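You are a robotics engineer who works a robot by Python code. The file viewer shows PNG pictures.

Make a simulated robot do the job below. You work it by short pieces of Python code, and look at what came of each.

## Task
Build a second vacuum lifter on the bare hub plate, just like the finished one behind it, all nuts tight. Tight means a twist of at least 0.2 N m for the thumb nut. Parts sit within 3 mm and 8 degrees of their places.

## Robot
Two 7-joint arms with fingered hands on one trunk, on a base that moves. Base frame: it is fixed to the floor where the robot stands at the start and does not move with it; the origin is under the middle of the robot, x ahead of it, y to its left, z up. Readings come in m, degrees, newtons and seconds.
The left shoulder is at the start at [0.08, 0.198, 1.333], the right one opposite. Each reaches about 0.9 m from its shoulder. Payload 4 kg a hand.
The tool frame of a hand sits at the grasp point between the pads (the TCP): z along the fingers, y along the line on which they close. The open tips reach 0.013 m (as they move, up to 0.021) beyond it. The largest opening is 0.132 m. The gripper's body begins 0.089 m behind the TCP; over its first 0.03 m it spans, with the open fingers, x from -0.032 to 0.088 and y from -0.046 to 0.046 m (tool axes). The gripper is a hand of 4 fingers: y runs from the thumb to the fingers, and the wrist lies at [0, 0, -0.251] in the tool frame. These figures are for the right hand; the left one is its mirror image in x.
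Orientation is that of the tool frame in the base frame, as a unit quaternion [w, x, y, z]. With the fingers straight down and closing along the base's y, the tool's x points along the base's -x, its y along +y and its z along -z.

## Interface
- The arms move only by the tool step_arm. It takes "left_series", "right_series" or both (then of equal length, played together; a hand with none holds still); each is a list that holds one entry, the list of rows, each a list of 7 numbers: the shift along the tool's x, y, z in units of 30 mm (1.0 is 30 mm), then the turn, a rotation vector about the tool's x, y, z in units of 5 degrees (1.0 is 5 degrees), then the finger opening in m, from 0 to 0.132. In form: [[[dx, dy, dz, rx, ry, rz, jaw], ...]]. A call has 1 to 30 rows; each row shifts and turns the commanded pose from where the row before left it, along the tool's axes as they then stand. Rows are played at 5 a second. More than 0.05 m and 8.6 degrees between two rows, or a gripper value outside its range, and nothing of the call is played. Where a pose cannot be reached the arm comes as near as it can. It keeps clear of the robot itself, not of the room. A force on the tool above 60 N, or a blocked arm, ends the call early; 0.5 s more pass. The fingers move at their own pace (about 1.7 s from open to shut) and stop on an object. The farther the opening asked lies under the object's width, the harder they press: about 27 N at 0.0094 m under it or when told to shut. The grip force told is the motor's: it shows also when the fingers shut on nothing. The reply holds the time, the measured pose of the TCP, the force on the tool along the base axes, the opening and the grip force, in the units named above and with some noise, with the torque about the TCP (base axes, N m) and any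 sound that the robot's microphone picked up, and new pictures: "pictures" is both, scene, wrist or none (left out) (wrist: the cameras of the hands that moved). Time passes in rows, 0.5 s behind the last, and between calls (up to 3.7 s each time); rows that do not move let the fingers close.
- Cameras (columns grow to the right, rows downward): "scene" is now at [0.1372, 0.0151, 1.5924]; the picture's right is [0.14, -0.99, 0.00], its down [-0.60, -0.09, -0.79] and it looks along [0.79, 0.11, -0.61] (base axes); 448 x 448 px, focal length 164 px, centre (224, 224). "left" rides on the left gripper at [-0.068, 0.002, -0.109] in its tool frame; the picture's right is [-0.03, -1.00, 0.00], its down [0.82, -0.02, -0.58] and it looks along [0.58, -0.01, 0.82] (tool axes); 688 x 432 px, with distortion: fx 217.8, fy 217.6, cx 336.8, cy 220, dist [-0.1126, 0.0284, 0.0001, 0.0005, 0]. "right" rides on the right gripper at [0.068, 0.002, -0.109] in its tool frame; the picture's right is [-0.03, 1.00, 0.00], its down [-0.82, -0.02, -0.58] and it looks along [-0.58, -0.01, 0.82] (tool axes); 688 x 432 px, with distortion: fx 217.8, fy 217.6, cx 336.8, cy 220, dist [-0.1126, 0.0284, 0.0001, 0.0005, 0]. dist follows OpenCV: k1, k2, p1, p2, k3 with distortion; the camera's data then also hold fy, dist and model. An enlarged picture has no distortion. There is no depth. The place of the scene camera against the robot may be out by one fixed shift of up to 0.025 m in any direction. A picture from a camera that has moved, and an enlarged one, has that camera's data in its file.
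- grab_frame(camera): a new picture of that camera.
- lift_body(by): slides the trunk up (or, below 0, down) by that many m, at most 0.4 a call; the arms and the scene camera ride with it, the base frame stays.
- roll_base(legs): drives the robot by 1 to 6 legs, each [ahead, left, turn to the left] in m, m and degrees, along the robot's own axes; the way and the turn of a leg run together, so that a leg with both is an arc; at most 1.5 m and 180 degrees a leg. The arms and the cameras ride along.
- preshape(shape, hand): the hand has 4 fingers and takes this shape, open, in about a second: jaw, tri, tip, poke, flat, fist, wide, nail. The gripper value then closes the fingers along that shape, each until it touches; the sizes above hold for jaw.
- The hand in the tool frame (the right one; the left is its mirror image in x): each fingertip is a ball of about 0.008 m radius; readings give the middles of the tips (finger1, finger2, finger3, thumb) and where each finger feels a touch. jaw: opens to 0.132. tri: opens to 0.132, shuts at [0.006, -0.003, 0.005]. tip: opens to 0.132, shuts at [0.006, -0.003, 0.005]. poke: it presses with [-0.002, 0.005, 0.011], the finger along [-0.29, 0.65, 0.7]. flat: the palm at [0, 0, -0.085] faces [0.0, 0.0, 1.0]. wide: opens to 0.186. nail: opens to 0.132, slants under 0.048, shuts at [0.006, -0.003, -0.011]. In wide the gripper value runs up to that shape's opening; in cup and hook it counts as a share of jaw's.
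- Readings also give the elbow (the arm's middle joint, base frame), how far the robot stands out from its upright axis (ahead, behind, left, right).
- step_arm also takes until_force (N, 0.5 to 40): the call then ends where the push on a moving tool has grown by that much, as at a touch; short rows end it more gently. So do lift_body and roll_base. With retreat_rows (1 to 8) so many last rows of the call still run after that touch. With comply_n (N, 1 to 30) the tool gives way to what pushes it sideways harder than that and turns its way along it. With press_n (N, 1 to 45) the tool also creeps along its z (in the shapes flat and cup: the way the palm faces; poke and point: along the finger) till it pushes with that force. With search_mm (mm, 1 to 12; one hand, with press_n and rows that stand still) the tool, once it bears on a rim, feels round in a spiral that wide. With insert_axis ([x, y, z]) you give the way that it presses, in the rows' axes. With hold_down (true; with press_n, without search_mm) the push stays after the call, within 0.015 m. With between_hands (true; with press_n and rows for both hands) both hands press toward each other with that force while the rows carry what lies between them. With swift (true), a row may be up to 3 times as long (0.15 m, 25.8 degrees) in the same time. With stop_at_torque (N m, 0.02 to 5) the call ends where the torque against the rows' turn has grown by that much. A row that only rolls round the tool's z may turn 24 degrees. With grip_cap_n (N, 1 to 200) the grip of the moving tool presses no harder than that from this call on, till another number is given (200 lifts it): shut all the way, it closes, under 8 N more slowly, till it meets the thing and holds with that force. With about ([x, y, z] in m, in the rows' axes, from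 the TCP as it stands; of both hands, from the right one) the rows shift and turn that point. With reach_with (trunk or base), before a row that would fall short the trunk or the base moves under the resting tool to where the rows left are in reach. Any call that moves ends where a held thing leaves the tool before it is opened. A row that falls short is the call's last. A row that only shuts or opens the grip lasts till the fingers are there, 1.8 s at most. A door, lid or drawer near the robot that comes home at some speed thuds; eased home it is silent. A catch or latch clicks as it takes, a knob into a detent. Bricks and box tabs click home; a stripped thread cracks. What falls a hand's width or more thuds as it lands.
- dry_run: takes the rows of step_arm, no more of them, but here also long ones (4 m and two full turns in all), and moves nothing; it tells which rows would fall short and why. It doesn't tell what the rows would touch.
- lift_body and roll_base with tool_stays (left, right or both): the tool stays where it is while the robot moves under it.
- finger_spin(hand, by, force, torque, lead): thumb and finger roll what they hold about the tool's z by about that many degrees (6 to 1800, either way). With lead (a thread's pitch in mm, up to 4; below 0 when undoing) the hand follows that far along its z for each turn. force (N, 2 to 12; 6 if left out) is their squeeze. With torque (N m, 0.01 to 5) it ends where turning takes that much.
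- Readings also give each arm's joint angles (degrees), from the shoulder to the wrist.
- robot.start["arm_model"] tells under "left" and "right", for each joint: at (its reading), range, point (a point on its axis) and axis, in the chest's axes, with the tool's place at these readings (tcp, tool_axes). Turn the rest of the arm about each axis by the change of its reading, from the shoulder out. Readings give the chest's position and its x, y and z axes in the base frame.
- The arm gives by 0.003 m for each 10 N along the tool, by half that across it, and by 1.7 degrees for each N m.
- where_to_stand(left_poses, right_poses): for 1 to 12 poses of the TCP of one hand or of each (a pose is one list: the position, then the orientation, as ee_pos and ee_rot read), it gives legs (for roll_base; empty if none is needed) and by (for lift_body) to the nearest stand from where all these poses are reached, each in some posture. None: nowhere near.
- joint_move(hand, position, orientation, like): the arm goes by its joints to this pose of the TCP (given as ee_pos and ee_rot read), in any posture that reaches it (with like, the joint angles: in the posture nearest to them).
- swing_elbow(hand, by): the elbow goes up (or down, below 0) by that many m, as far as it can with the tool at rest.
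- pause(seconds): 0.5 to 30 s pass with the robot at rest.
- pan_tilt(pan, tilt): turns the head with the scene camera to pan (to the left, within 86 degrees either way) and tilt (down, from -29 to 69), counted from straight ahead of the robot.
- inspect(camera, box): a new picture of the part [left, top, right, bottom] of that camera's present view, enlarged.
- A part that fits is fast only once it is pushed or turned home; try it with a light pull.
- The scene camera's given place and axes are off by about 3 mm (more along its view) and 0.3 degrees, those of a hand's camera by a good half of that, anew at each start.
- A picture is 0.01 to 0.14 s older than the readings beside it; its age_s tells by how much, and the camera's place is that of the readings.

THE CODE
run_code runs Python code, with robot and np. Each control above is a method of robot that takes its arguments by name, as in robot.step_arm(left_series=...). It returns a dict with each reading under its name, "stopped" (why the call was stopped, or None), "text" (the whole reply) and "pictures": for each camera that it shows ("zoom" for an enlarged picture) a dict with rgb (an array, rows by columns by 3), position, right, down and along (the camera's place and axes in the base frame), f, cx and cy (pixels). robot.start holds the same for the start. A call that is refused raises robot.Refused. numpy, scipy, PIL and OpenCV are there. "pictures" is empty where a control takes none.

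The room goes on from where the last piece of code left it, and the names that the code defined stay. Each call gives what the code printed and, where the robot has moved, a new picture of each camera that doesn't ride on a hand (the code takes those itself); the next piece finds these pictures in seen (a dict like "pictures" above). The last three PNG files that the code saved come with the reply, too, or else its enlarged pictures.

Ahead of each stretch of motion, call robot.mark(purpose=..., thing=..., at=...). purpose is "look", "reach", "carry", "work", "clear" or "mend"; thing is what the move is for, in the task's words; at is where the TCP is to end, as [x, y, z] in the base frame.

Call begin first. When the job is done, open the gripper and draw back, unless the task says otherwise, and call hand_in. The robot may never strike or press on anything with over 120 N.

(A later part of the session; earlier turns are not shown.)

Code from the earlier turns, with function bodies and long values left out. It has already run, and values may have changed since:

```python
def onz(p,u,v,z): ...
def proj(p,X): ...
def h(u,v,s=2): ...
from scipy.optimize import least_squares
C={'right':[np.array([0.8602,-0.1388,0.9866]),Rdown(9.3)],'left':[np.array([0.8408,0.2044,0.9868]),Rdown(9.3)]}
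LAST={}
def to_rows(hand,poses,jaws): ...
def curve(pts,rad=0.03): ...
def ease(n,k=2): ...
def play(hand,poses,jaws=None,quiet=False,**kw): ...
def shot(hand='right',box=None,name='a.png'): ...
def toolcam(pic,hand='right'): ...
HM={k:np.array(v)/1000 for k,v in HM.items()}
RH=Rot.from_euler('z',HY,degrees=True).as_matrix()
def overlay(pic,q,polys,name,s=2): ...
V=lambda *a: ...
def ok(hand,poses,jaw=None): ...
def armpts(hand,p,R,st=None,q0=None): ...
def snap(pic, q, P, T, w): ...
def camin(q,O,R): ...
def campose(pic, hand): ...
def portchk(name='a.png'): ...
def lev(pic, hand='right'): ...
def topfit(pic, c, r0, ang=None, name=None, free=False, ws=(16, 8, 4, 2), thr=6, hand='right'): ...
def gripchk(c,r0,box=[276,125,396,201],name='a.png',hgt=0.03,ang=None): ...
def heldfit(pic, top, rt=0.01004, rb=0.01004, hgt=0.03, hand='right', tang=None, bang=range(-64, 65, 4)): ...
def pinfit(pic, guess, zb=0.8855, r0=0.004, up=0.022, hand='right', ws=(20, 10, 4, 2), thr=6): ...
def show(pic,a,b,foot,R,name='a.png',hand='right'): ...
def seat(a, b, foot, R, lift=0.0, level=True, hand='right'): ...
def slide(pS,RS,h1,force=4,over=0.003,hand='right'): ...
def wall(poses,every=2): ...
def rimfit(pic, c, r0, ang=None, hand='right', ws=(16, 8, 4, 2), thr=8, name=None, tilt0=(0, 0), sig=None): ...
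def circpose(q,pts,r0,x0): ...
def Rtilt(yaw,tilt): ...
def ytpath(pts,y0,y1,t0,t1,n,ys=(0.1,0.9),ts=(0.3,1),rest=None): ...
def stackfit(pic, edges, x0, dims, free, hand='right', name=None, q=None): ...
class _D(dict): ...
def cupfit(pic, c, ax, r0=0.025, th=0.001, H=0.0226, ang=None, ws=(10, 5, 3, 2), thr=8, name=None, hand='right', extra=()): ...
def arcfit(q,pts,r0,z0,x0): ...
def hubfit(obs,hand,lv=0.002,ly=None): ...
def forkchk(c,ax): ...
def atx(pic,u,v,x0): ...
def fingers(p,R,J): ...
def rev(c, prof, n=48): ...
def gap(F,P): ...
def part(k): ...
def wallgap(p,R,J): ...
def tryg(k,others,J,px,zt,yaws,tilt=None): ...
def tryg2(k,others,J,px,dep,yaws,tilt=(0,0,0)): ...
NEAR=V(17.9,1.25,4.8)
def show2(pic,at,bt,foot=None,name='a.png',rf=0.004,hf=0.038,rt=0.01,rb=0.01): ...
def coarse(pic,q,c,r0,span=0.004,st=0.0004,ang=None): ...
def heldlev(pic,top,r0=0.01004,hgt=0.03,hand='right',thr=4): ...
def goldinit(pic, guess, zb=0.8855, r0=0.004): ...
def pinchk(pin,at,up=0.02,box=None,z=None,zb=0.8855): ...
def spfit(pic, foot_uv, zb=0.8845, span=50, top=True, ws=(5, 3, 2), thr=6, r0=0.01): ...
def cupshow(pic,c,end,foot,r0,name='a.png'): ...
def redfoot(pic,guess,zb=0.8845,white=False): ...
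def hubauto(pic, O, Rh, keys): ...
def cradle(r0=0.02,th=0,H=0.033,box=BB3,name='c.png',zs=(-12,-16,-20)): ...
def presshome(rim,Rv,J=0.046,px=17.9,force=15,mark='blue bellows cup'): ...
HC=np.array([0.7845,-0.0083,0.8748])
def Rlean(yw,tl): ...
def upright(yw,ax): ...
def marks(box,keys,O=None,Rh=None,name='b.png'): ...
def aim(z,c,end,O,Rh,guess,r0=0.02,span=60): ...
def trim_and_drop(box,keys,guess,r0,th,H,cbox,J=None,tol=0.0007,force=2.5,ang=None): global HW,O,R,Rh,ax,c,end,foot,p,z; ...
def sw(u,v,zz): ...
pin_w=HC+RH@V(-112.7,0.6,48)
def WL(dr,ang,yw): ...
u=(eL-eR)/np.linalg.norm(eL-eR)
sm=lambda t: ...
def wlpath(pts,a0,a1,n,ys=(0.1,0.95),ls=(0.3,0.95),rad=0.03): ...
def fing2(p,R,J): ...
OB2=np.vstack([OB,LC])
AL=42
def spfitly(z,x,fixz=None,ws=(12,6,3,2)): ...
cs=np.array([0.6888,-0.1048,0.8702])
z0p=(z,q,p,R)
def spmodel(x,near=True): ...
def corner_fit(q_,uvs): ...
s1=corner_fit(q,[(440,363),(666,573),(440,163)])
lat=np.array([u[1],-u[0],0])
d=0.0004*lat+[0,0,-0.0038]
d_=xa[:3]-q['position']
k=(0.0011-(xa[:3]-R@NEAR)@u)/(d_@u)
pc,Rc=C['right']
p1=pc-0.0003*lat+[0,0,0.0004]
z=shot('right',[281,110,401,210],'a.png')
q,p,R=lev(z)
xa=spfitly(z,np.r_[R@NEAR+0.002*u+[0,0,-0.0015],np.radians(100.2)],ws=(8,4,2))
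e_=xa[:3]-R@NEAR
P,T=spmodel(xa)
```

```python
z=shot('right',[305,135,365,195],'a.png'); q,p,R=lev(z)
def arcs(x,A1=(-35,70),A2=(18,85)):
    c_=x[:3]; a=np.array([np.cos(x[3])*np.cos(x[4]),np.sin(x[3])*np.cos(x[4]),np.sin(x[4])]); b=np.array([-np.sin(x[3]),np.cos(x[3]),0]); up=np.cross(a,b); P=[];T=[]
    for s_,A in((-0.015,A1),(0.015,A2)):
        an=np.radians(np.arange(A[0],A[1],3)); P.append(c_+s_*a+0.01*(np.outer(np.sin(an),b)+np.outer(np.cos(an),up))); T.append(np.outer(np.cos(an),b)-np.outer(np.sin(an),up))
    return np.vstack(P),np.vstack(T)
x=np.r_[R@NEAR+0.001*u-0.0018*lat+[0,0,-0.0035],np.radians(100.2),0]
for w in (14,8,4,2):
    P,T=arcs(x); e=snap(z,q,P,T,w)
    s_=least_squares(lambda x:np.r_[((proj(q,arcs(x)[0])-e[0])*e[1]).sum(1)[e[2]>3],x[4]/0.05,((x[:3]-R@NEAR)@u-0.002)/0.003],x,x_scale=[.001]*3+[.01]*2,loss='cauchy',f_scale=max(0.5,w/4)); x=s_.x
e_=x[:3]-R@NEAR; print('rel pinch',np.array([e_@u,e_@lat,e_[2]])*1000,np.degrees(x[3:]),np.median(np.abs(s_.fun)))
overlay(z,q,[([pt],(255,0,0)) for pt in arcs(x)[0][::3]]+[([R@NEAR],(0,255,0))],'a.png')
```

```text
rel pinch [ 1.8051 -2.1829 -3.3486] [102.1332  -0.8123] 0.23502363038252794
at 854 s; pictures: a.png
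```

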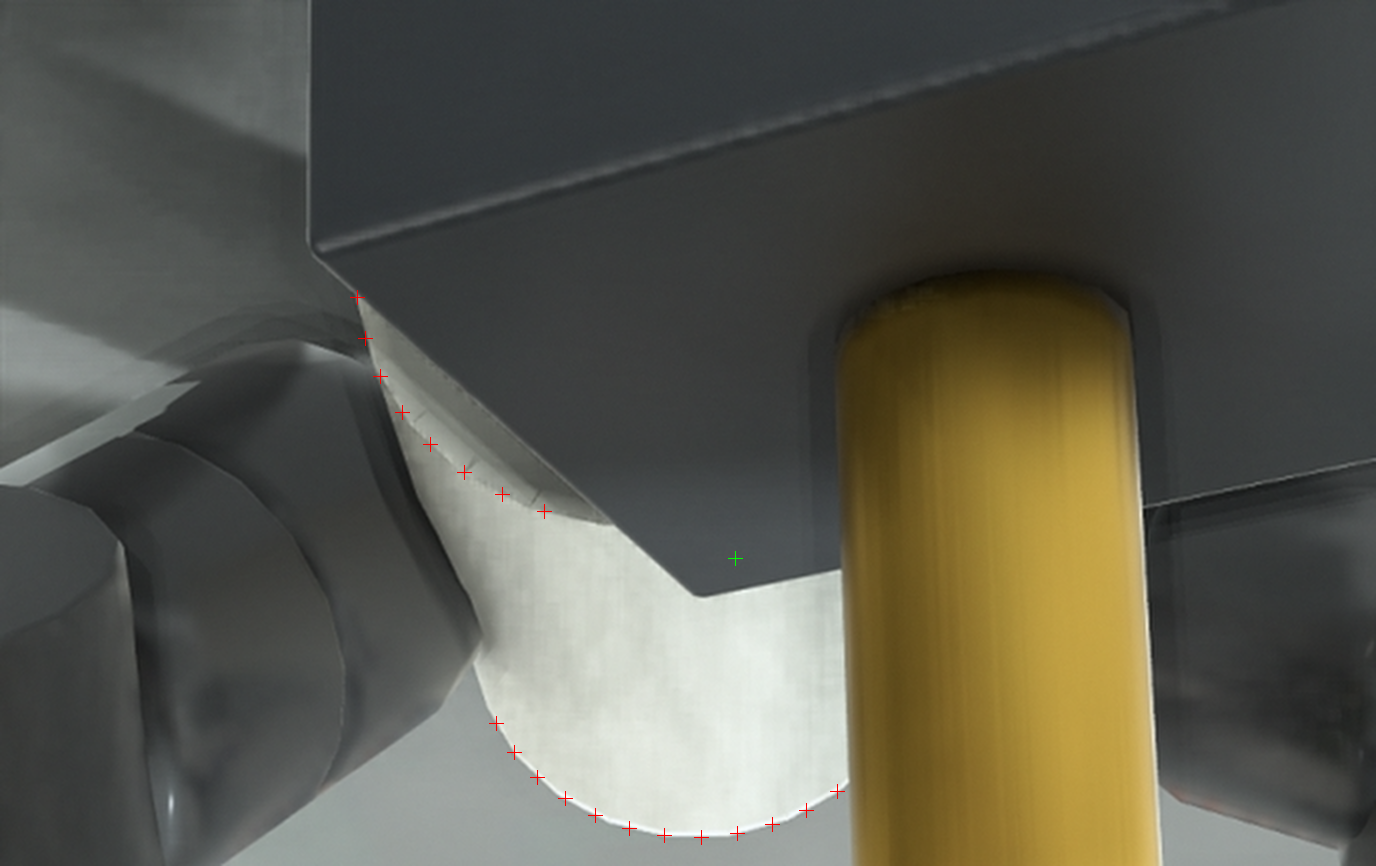

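```python
pc,Rc=C['right']; p1=pc-0.0004*lat+[0,0,-0.0026]
r=play('right',[(pc,Rc),(pc,Rc),(p1,Rc),(p1,Rc),(p1,Rc),(p1,Rc)],[0.026,0.026,0.026,0.026,0.019,0.010],grip_cap_n=10)
z=shot('right',[305,135,365,195],'a.png'); q,p,R=lev(z)
x=np.r_[R@NEAR+0.002*u-0.001*lat+[0,0,-0.001],np.radians(100.2),0]
for w in (24,14,8,4,2):
    A2=(40,80); P,T=arcs(x,(-25,70),A2); e=snap(z,q,P,T,w)
    s_=least_squares(lambda x:np.r_[((proj(q,arcs(x,(-25,70),A2)[0])-e[0])*e[1]).sum(1)[e[2]>3],x[4]/0.01,(x[3]-np.radians(100.5))/0.02,((x[:3]-R@NEAR)@u-0.002)/0.001],x,x_scale=[.001]*3+[.01]*2,loss='cauchy',f_scale=max(0.5,w/4)); x=s_.x
e_=x[:3]-R@NEAR; print('rel pinch',np.array([e_@u,e_@lat,e_[2]])*1000,np.degrees(x[3:]),np.median(np.abs(s_.fun)))
overlay(z,q,[([pt],(255,0,0)) for pt in arcs(x)[0][::3]]+[([R@NEAR],(0,255,0))],'a.png')
```

```text
t=856.3 right pos [ 0.691  -0.1151  0.8874] d(mm) [3.  3.8 7.4] yaw -79.86 drot [-0.34 -0.4  -0.06] F [0.4, 0.5, -0.2] T [-0.01, 0.01, 0.0] open 0.0161 grip 10.3 stopped None
    right_mean force: [-0.02, -0.17, -0.05]
    right_fingertips: [[0.0183, 0.0146, 0.0044], [-0.0175, 0.0058, 0.0008], [-0.0178, -0.0062, 0.0006], [0.0183, -0.0149, 0.0038]]
    right_touch: [[0.0185, 0.0097, 0.0042], -, -, [0.0176, -0.0091, 0.0038]]
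    right_joint angles: [-42.5, 8.5, 15.9, 61.9, 85.1, 149.6, 154.4]
    right joints allow a turn about the tool's z of: [20.0, -350.0]
    chest position: [0.2846, -0.1031, 1.4331]
    stops so far: 1
rel pinch [ 1.8544 -0.2685 -0.0999] [99.1841  6.5964] 0.24289190126425786
at 856 s; pictures: scene, a.png
```

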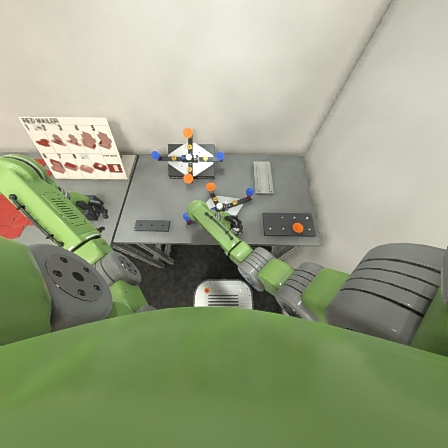

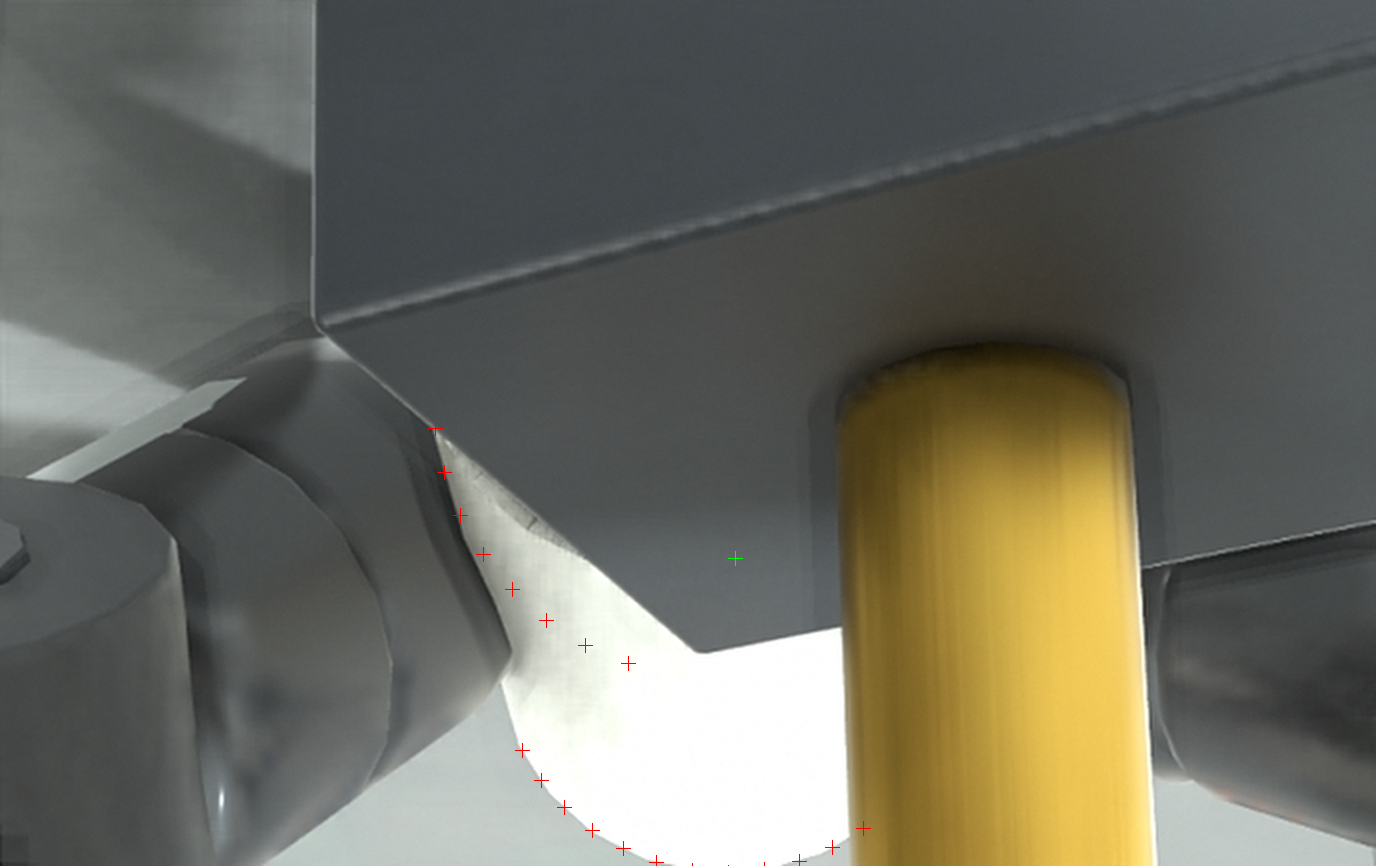

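```python
def pinchpath(pts,a0,a1,n,ys,ls,A=NEAR,rad=0.02):
    pc,Rc=C['right']; out,s_=curve([pc+Rc@A]+list(pts),rad); e=ease(n); P=[]
    for i,x in enumerate(e):
        t=(i+1)/n; a=float(np.clip((t-ys[0])/(ys[1]-ys[0]),0,1)); a=0.8*a+0.2*sm(a); b=sm(float(np.clip((t-ls[0])/(ls[1]-ls[0]),0,1)))
        R_=WL(a0[0]+(a1[0]-a0[0])*b,a0[1]+(a1[1]-a0[1])*b,a0[2]+(a1[2]-a0[2])*a)
        P.append((np.array([np.interp(x*s_[-1],s_,out[:,k]) for k in range(3)])-R_@A,R_))
    return P
pc,Rc=C['right']; off=V(2.5,2.5,6.0); P0=pc+Rc@NEAR
ps=[(pc+np.r_[-a*u[:2],b],Rc) for a,b in[(0.0005,0.003),(0.003,0.010),(0.008,0.022),(0.014,0.038)]]
C0=[pc.copy(),Rc.copy()]; C['right']=[ps[-1][0],Rc]
DR=145; PH=pin_w+[0,0,0.013+0.012]-off
ps+=pinchpath([P0-0.022*u+[0,0,0.085],PH+[0,0,0.028],PH+[0,0,0.012]],(100.2,AL,-79.8),(DR,90-AL,DR),32,ys=(0,0.97),ls=(0.2,0.95))
Rz=ps[-1][1]; ps+=[(PH+[0,0,dz]-Rz@NEAR,Rz) for dz in(0.005,0.001,0)]
C['right']=C0
rows=np.array(to_rows('right',ps,[0]*len(ps))); print(len(ps),np.linalg.norm(rows[:,3:6],axis=1).max()*5,np.linalg.norm(rows[:,:3],axis=1).max()*30)
print(ok('right',ps+[(PH-[0,0,0.04]-Rz@NEAR,Rz)]))
GA=np.vstack([rev(HC+RH@V(0,yy_,0)+[0,0,hh],[(rr,-30),(rr,0),(0,0)]) for yy_,hh,rr in((0,0.058,15),(33.3,0.05,9),(-33.3,0.055,8))])
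OB3=np.vstack([OB2,GA])
print([(gap(fing2(p_+off,R_,0.013)[0],OB3),gap(fing2(p_+off,R_,0.013)[1],OB3)) for p_,R_ in ps[::2]])
q0=LAST['r']['right_joint angles']
for p_,R_ in ps[::4]+[ps[-1]]: q0,e,P=armpts('right',p_,R_,q0=q0); print(np.round(q0),round(e,3))
print(P.round(3))
```

```text
39 7.4757656221598765 17.08800749063508
True
[(6.4, 28.2), (17.7, 39.3), (23.2, 51.5), (20.0, 54.6), (16.4, 58.7), (13.1, 63.0), (11.7, 68.0), (14.1, 74.1), (19.0, 81.7), (20.3, 89.5), (15.9, 96.6), (13.9, 102.5), (12.5, 106.8), (12.9, 111.4), (15.8, 115.7), (19.1, 118.9), (19.1, 117.6), (17.9, 113.0), (15.5, 107.1), (15.3, 103.6)]
[-42.   8.  15.  63.  86. 149. 155.] 0.0
[-41.  -1.  31.  61.  78. 157. 138.] 0.0
[-40.  -4.  40.  54.  79. 155. 113.] 0.0
[-40.  -6.  48.  48.  82. 151.  87.] 0.0
[-43. -10.  55.  44.  84. 145.  64.] 0.0
[-47. -15.  60.  43.  87. 138.  43.] 0.0
[-52. -20.  65.  42.  90. 130.  24.] 0.0
[-57. -26.  70.  42.  92. 123.   5.] 0.0
[-59. -29.  73.  40.  94. 118. -13.] 0.0
[-59. -30.  73.  37.  96. 115. -22.] 0.0
[-59. -29.  72.  37.  96. 114. -21.] 0.0
[[ 0.394 -0.286  1.533]
 [ 0.394 -0.286  1.433]
 [ 0.365 -0.361  1.286]
 [ 0.416 -0.229  1.188]
 [ 0.449 -0.146  1.136]
 [ 0.523  0.045  1.1  ]
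 [ 0.565  0.015  1.053]]
at 856 s; pictures: scene
```

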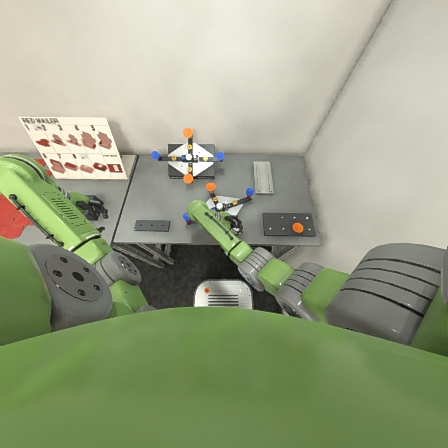

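```python
pc,Rc=C['right']
ps=[(pc+np.r_[-a*u[:2],b],Rc) for a,b in[(0.001,0.004),(0.005,0.015),(0.012,0.034)]]
C0=[pc.copy(),Rc.copy()]; C['right']=[ps[-1][0],Rc]
DR=130
ps+=pinchpath([P0-0.022*u+[0,0,0.092],PH+[0,0,0.034],PH+[0,0,0.012]],(100.2,AL,-79.8),(DR,90-AL,DR),25,ys=(0,1),ls=(0.1,1))
Rz=ps[-1][1]; ps+=[(PH+[0,0,dz]-Rz@NEAR,Rz) for dz in(0.004,0)]
C['right']=C0
rows=np.array(to_rows('right',ps,[0]*len(ps))); mx=np.linalg.norm(rows[:,3:6],axis=1).max()*5; print(len(ps),mx)
gm=min(gap(fing2(p_+off,R_,0.013)[0],OB3) for p_,R_ in ps[3:]); print(gm)
if mx<8.6 and gm>9 and ok('right',ps):
    robot.mark(purpose='mend',thing='white spacer back onto the front pin',at=[float(x) for x in ps[-1][0]+off])
    r=play('right',ps,0.010)
    y=shot('right',None,'b.png')
    z=shot('right',[286,115,386,215],'a.png')
```

```text
30 8.785286436532724
13.0
at 856 s; pictures: none, as the robot has not moved
```

```python
pc,Rc=C['right']
ps=[(pc+np.r_[-a*u[:2],b],Rc) for a,b in[(0.001,0.004),(0.005,0.015),(0.012,0.034)]]
C0=[pc.copy(),Rc.copy()]; C['right']=[ps[-1][0],Rc]
ps+=pinchpath([P0-0.022*u+[0,0,0.092],PH+[0,0,0.034],PH+[0,0,0.007]],(100.2,AL,-79.8),(DR,90-AL,DR),26,ys=(0,1),ls=(0.1,1))
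Rz=ps[-1][1]; ps+=[(PH-Rz@NEAR,Rz)]
C['right']=C0
rows=np.array(to_rows('right',ps,[0]*len(ps))); mx=np.linalg.norm(rows[:,3:6],axis=1).max()*5; print(len(ps),mx)
gm=min(gap(fing2(p_+off,R_,0.013)[0],OB3) for p_,R_ in ps[3:]); print(gm)
if mx<8.58 and gm>9 and ok('right',ps):
    robot.mark(purpose='mend',thing='white spacer back onto the front pin',at=[float(x) for x in ps[-1][0]+off])
    r=play('right',ps,0.010)
    y=shot('right',None,'b.png')
    z=shot('right',[286,115,386,215],'a.png')
```

```text
30 8.450360179167822
13.8
t=862.7 right pos [ 0.6812 -0.0572  0.937 ] d(mm) [2.7 2.3 5.3] yaw 129.71 drot [-0.23 -0.43 -0.29] F [0.5, 0.3, -0.4] T [-0.01, -0.02, -0.01] open 0.0154 grip 10.3 stopped None
    right_fingertips: [[0.0183, 0.0146, 0.0044], [-0.0175, 0.0058, 0.0008], [-0.0178, -0.0062, 0.0006], [0.0183, -0.0149, 0.0038]]
    right_touch: [[0.0182, 0.0094, 0.0041], -, -, [0.0174, -0.0089, 0.0048]]
    right_joint angles: [-56.7, -14.4, 70.6, 21.2, 93.4, 124.6, -16.2]
    right joints allow a turn about the tool's z of: [210.0, -160.0]
    chest position: [0.2842, -0.103, 1.4331]
    stops so far: 1
at 863 s; pictures: scene, b.png, a.png
```

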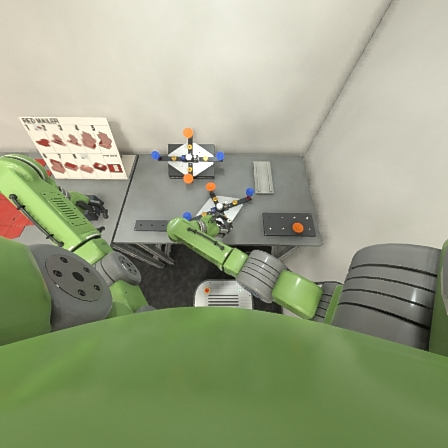

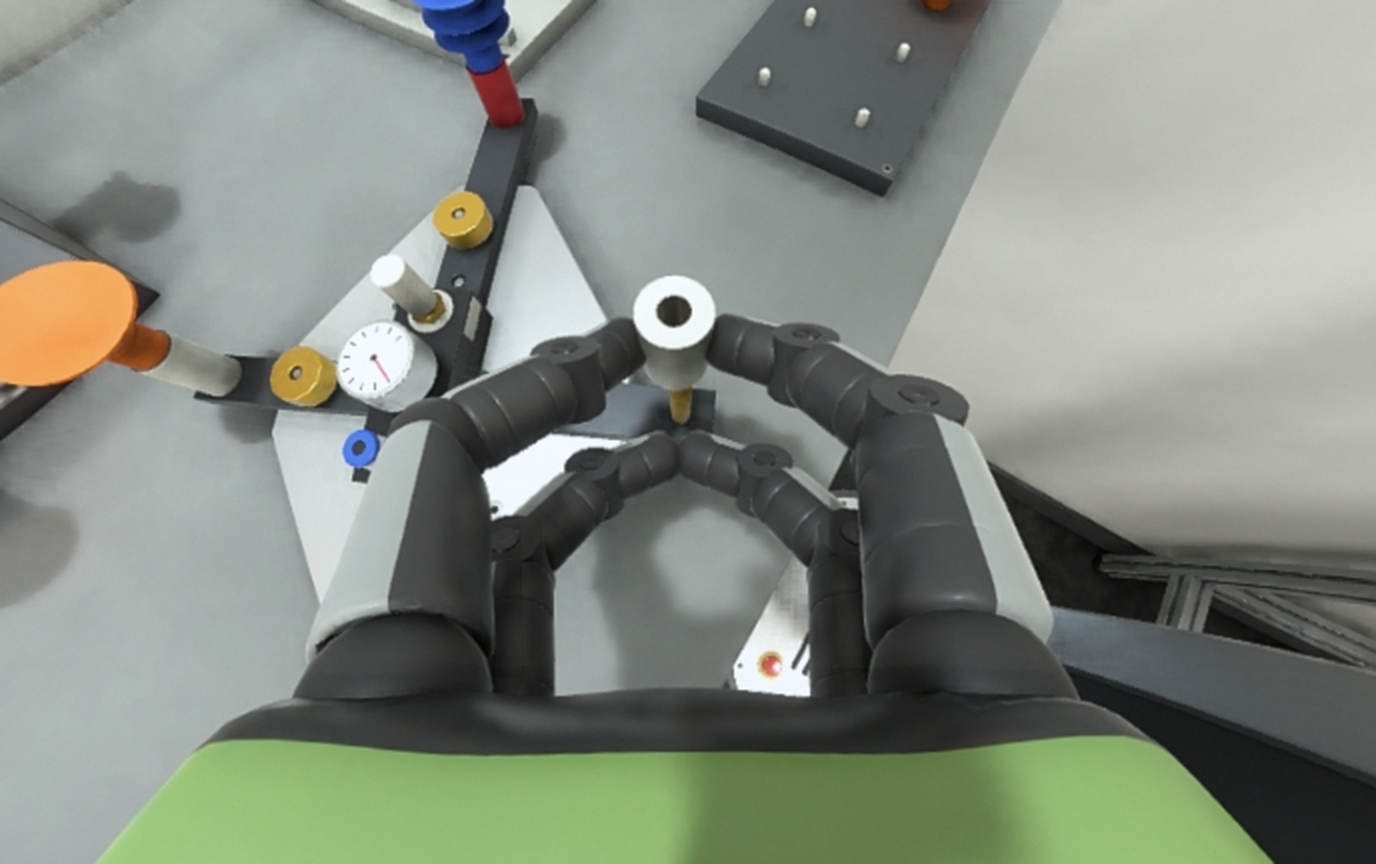

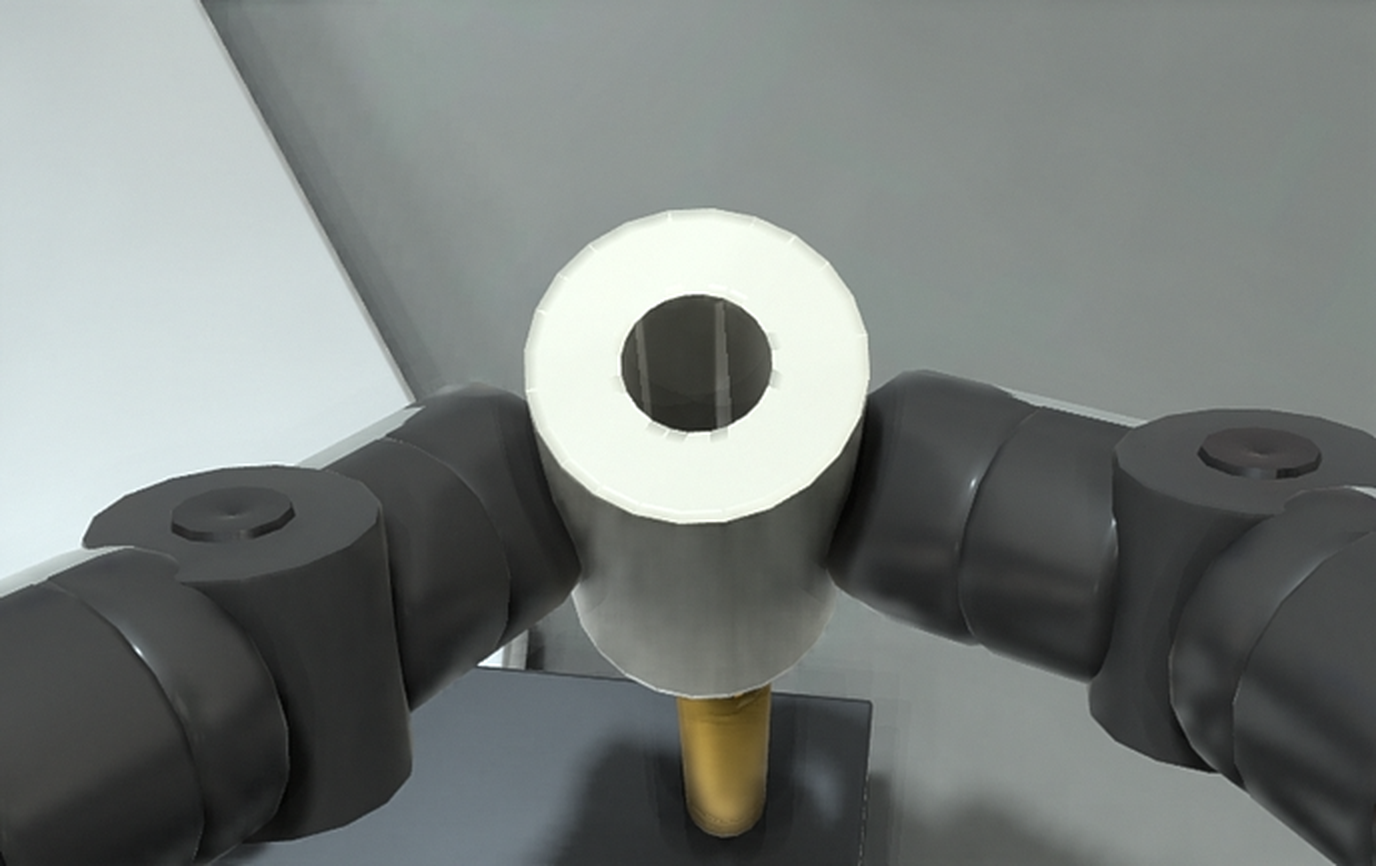

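```python
PB=[296,130,382,222]
z=shot('right',PB,'a.png'); q,p,R=lev(z)
t0=coarse(z,q,R@NEAR+[0,0,0.017],0.01,span=0.005)
at,bt=heldlev(z,R.T@t0)
e_=onz(q,*h(0,0),0)  # dummy
foot,q,p,R=pinfit(z,pin_w+V(0,1,0),zb=0.8848,up=0.02,ws=(20,10,4,2)); show2(z,at,bt,foot)
print('bottom to pin top',(foot+[0,0,0.038]-R@bt)*1000)
HB=[120,85,290,265]
yy=shot('right',HB,'b.png'); p_,R_=campose(yy,'right'); qq=camin(toolcam(yy),R_.T@(HC-p_),R_.T@RH)
overlay(yy,qq,[([HM[k]],(255,0,0)) for k in ['sR','pR','sB','scrF','kRF','kRB','kBL']],'b.png')
```

```text
top [30.95  0.81 -3.7 ] bottom [ 8.7   0.76 16.44] lean deg (base x,y) [ 0.67 -0.27]
pin foot world [ 0.6906 -0.0707  0.8848] tool [-30.58   2.28  47.7 ] median px 0.24 51
bottom to pin top [ -2.6699   1.199  -12.1426]
at 863 s; pictures: a.png, b.png
```

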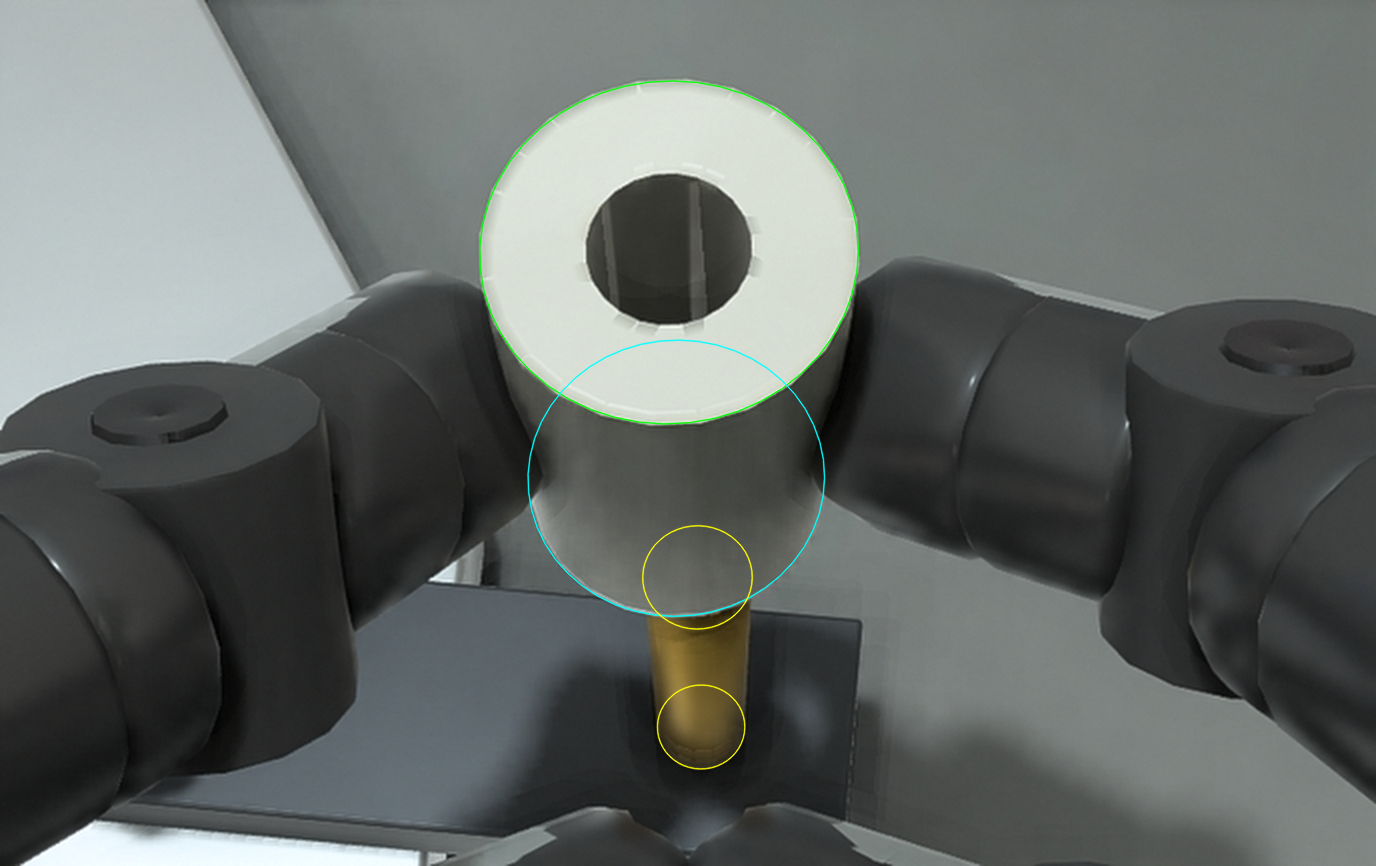

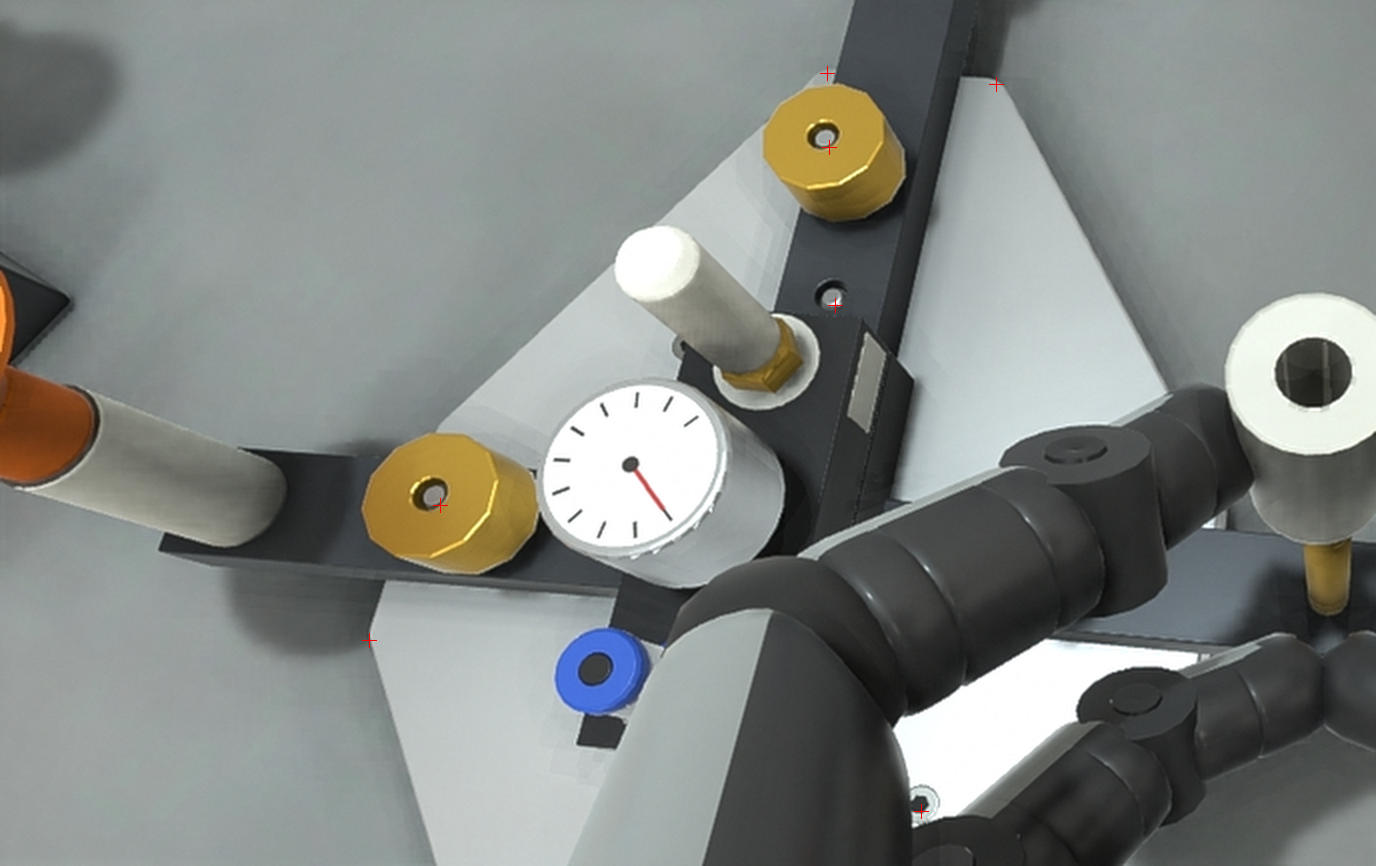

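```python
obs=[(yy,HM['sR'],825,137),(yy,HM['pR'],832,297),(yy,HM['sB'],433,496),(yy,HM['scrF'],921,803)]
O,Rh=hubfit(obs,'right'); zb=(p_+R_@(O+Rh@V(-113,0,10)))[2]; print(zb)
foot,q,p,R=pinfit(z,foot+p,zb=zb,up=0.02,ws=(4,2)); print('foot in hub',Rh.T@(R.T@foot-O)*1000)
d=foot+[0,0,0.038]-R@bt; print(d*1000)
HW2=(p_+R_@O,R_@Rh); ZB=zb
pc,Rc=C['right']; p1=pc+np.r_[d[:2]*0.85,d[2]+0.0035]
r=play('right',[(pc+(p1-pc)*np.array([a,a,b]),Rc) for a,b in((0.6,0.4),(1,0.8),(1,1),(1,1))],0.010)
def chk2(zb=None):
    global z,at,bt,foot,p,R,q,O,Rh
    O,Rh,p,R=marks(HB,['sR','pR','sB'],*HW2) if False else (None,None,None,None)
    z=shot('right',PB,'a.png'); at,bt=heldlev(z,at); foot,q,p,R=pinfit(z,pin_w+V(0.5,-0.5,0),zb=zb,up=0.014,ws=(16,8,4,2)); show2(z,at,bt,foot)
    print('bottom to pin top',((foot+[0,0,0.038]-R@bt)*1000).round(2))
chk2(ZB)
yy=shot('right',HB,'b.png'); p_,R_=campose(yy,'right'); qq=camin(toolcam(yy),R_.T@(HW2[0]-p_),R_.T@HW2[1])
overlay(yy,qq,[([HM[k]],(255,0,0)) for k in ['sR','pR','sB','scrF']],'b.png')
```

```text
hub world [ 0.7852 -0.0094  0.8763] yaw,tilt [33.57  0.02 -0.01] rms 0.31
0.8863031742574854
pin foot world [ 0.6904 -0.0704  0.8863] tool [-29.71   2.27  46.41] median px 0.3 51
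foot in hub [-112.705     1.556     9.9995]
[ -2.9175   1.4984 -10.6394]
t=863.6 right pos [ 0.6789 -0.0557  0.931 ] d(mm) [2.9 2.6 6.4] yaw 129.84 drot [-0.02 -0.48 -0.16] F [0.3, -0.2, 0.4] T [-0.03, -0.01, 0.02] open 0.0154 grip 10.3 stopped None
    right_fingertips: [[0.0183, 0.0146, 0.0044], [-0.0175, 0.0058, 0.0008], [-0.0178, -0.0062, 0.0006], [0.0183, -0.0149, 0.0038]]
    right_touch: [[0.0179, 0.0087, 0.0047], -, -, [0.0176, -0.0092, 0.0048]]
    right_joint angles: [-57.1, -13.3, 68.8, 21.1, 93.9, 124.1, -15.0]
    right joints allow a turn about the tool's z of: [210.0, -160.0]
    chest position: [0.2842, -0.1031, 1.4331]
    stops so far: 1
top [30.94  0.79 -3.67] bottom [ 8.66  0.89 16.42] lean deg (base x,y) [ 0.36 -0.33]
pin foot world [ 0.6903 -0.0689  0.8863] tool [-23.     1.1   43.84] median px 0.24 51
bottom to pin top [-0.31  0.35 -3.89]
at 864 s; pictures: scene, a.png, b.png
```

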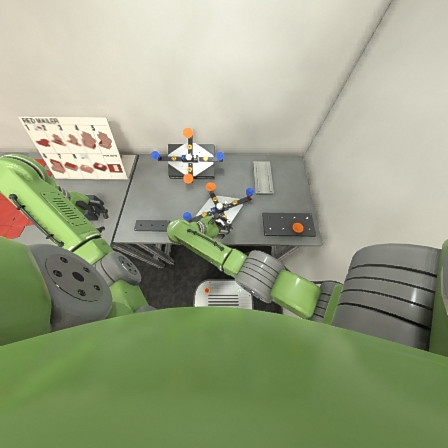

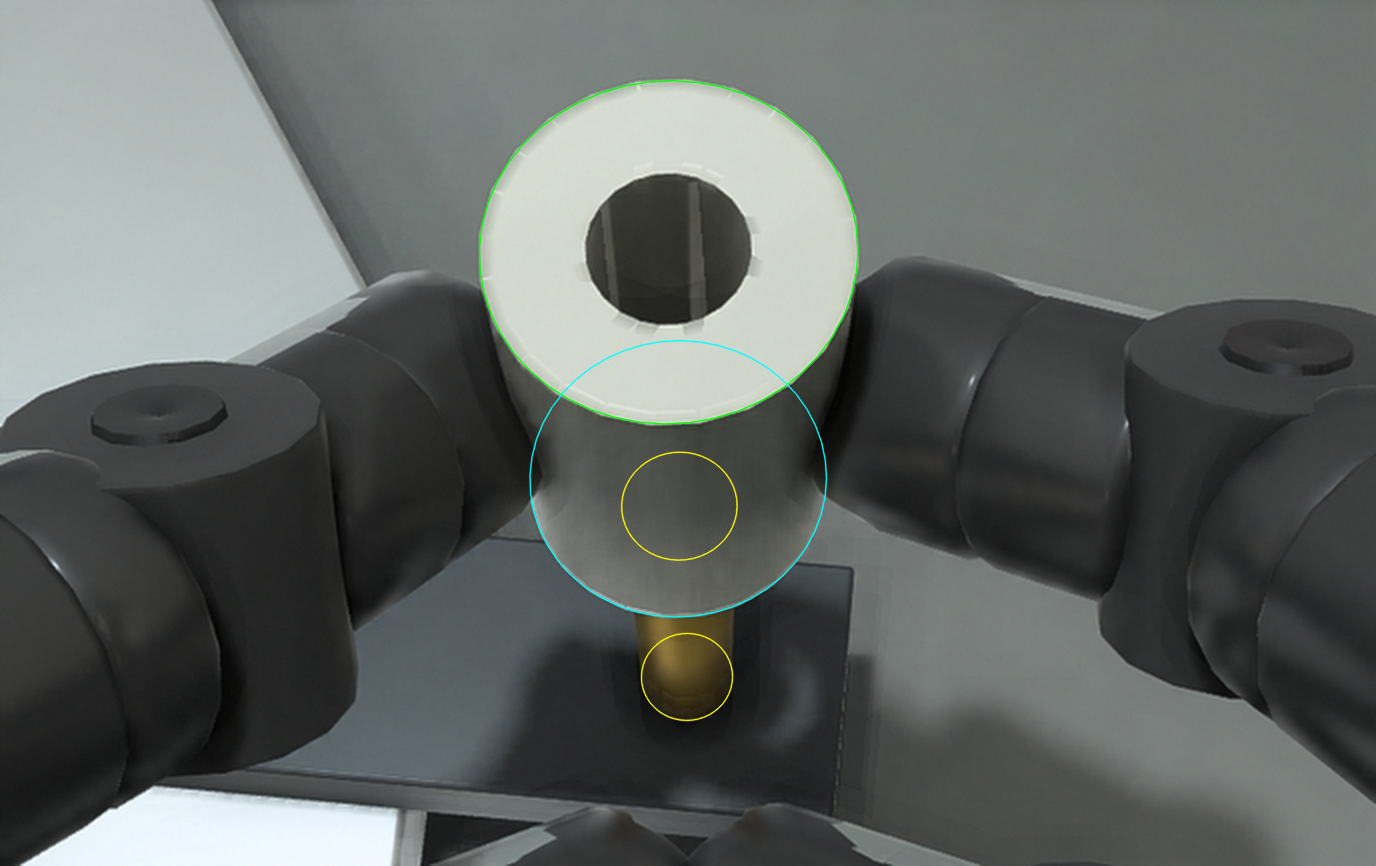

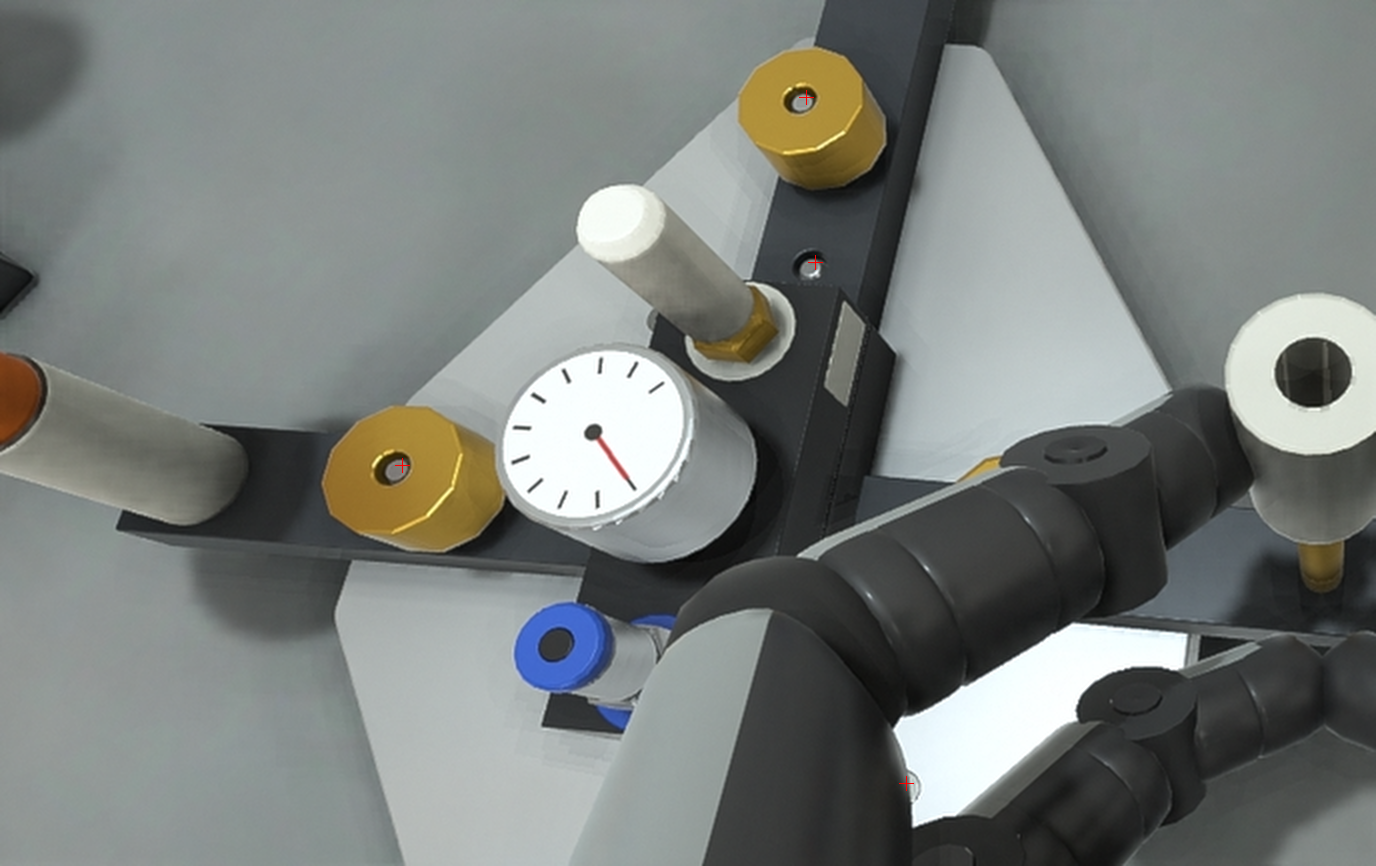

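```python
d=foot+[0,0,0.038]-R@bt
pc,Rc=C['right']; z0=LAST['r']['right_ee_pos'][2]
ps=[(pc+np.r_[d[:2]*0.55,-dz/1000],Rc) for dz in(1,2.5,4.5,7,10,14,19,24,28,30.5,30.5)]
r=play('right',ps,0.010,until_force=4); print('down',(z0-r['right_ee_pos'][2])*1000)
z=shot('right',[276,120,396,260],'a.png')
```

```text
t=866.1 right pos [ 0.6786 -0.056   0.9001] d(mm) [2.8 2.1 6. ] yaw 130.07 drot [-0.09 -0.4   0.07] F [1.0, -0.2, 0.6] T [0.02, -0.01, -0.03] open 0.015 grip 9.9 stopped None
    right_fingertips: [[0.0176, 0.0147, 0.0049], [-0.0175, 0.0058, 0.0008], [-0.0178, -0.0062, 0.0006], [0.0183, -0.0149, 0.0038]]
    right_touch: [[0.0173, 0.0093, 0.0042], -, -, [0.0177, -0.0092, 0.0055]]
    right_joint angles: [-57.3, -9.3, 61.0, 21.3, 96.7, 119.7, -10.1]
    right joints allow a turn about the tool's z of: [200.0, -170.0]
    chest position: [0.2843, -0.1032, 1.4331]
    stops so far: 1
down 30.900000000000038
at 866 s; pictures: scene, a.png
```

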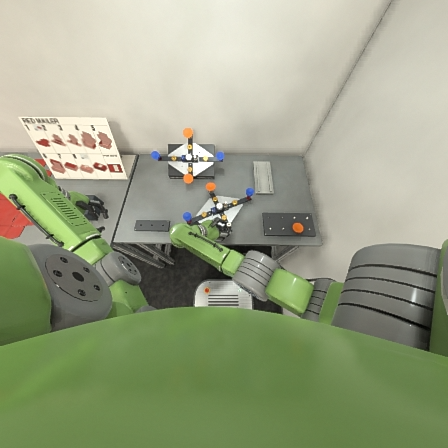

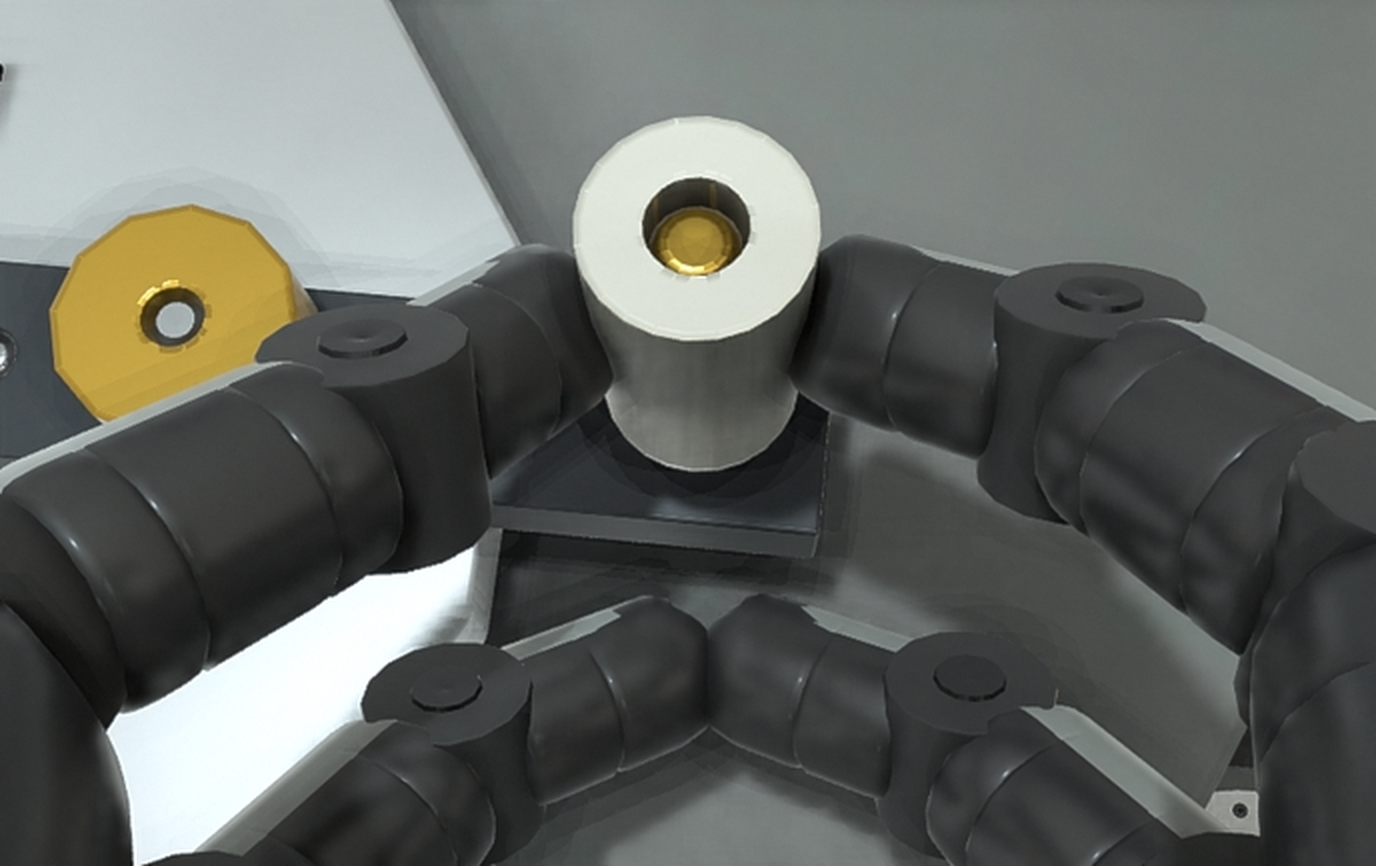

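```python
pc,Rc=C['right']
robot.mark(purpose='clear',thing='white spacer',at=[float(x) for x in pc+[0,0,0.05]])
r=play('right',[(pc,Rc),(pc+[0,0,0.001],Rc)],0.028)
z=shot('right',[276,120,396,260],'a.png')
```

```text
t=867.6 right pos [ 0.6791 -0.0557  0.9007] d(mm) [3.3 2.4 5.6] yaw 130.17 drot [-0.13 -0.38  0.16] F [-0.5, -0.3, 0.2] T [-0.02, 0.03, 0.03] open 0.0284 grip 0.1 stopped None
    right_fingertips: [[0.0175, 0.0208, 0.0058], [-0.0178, 0.0217, 0.0049], [-0.0185, -0.0213, 0.005], [0.0177, -0.022, 0.005]]
    right_joint angles: [-57.3, -9.5, 61.3, 21.3, 96.7, 119.8, -10.3]
    right joints allow a turn about the tool's z of: [200.0, -170.0]
    chest position: [0.2842, -0.103, 1.4331]
    stops so far: 1
at 868 s; pictures: scene, a.png
```

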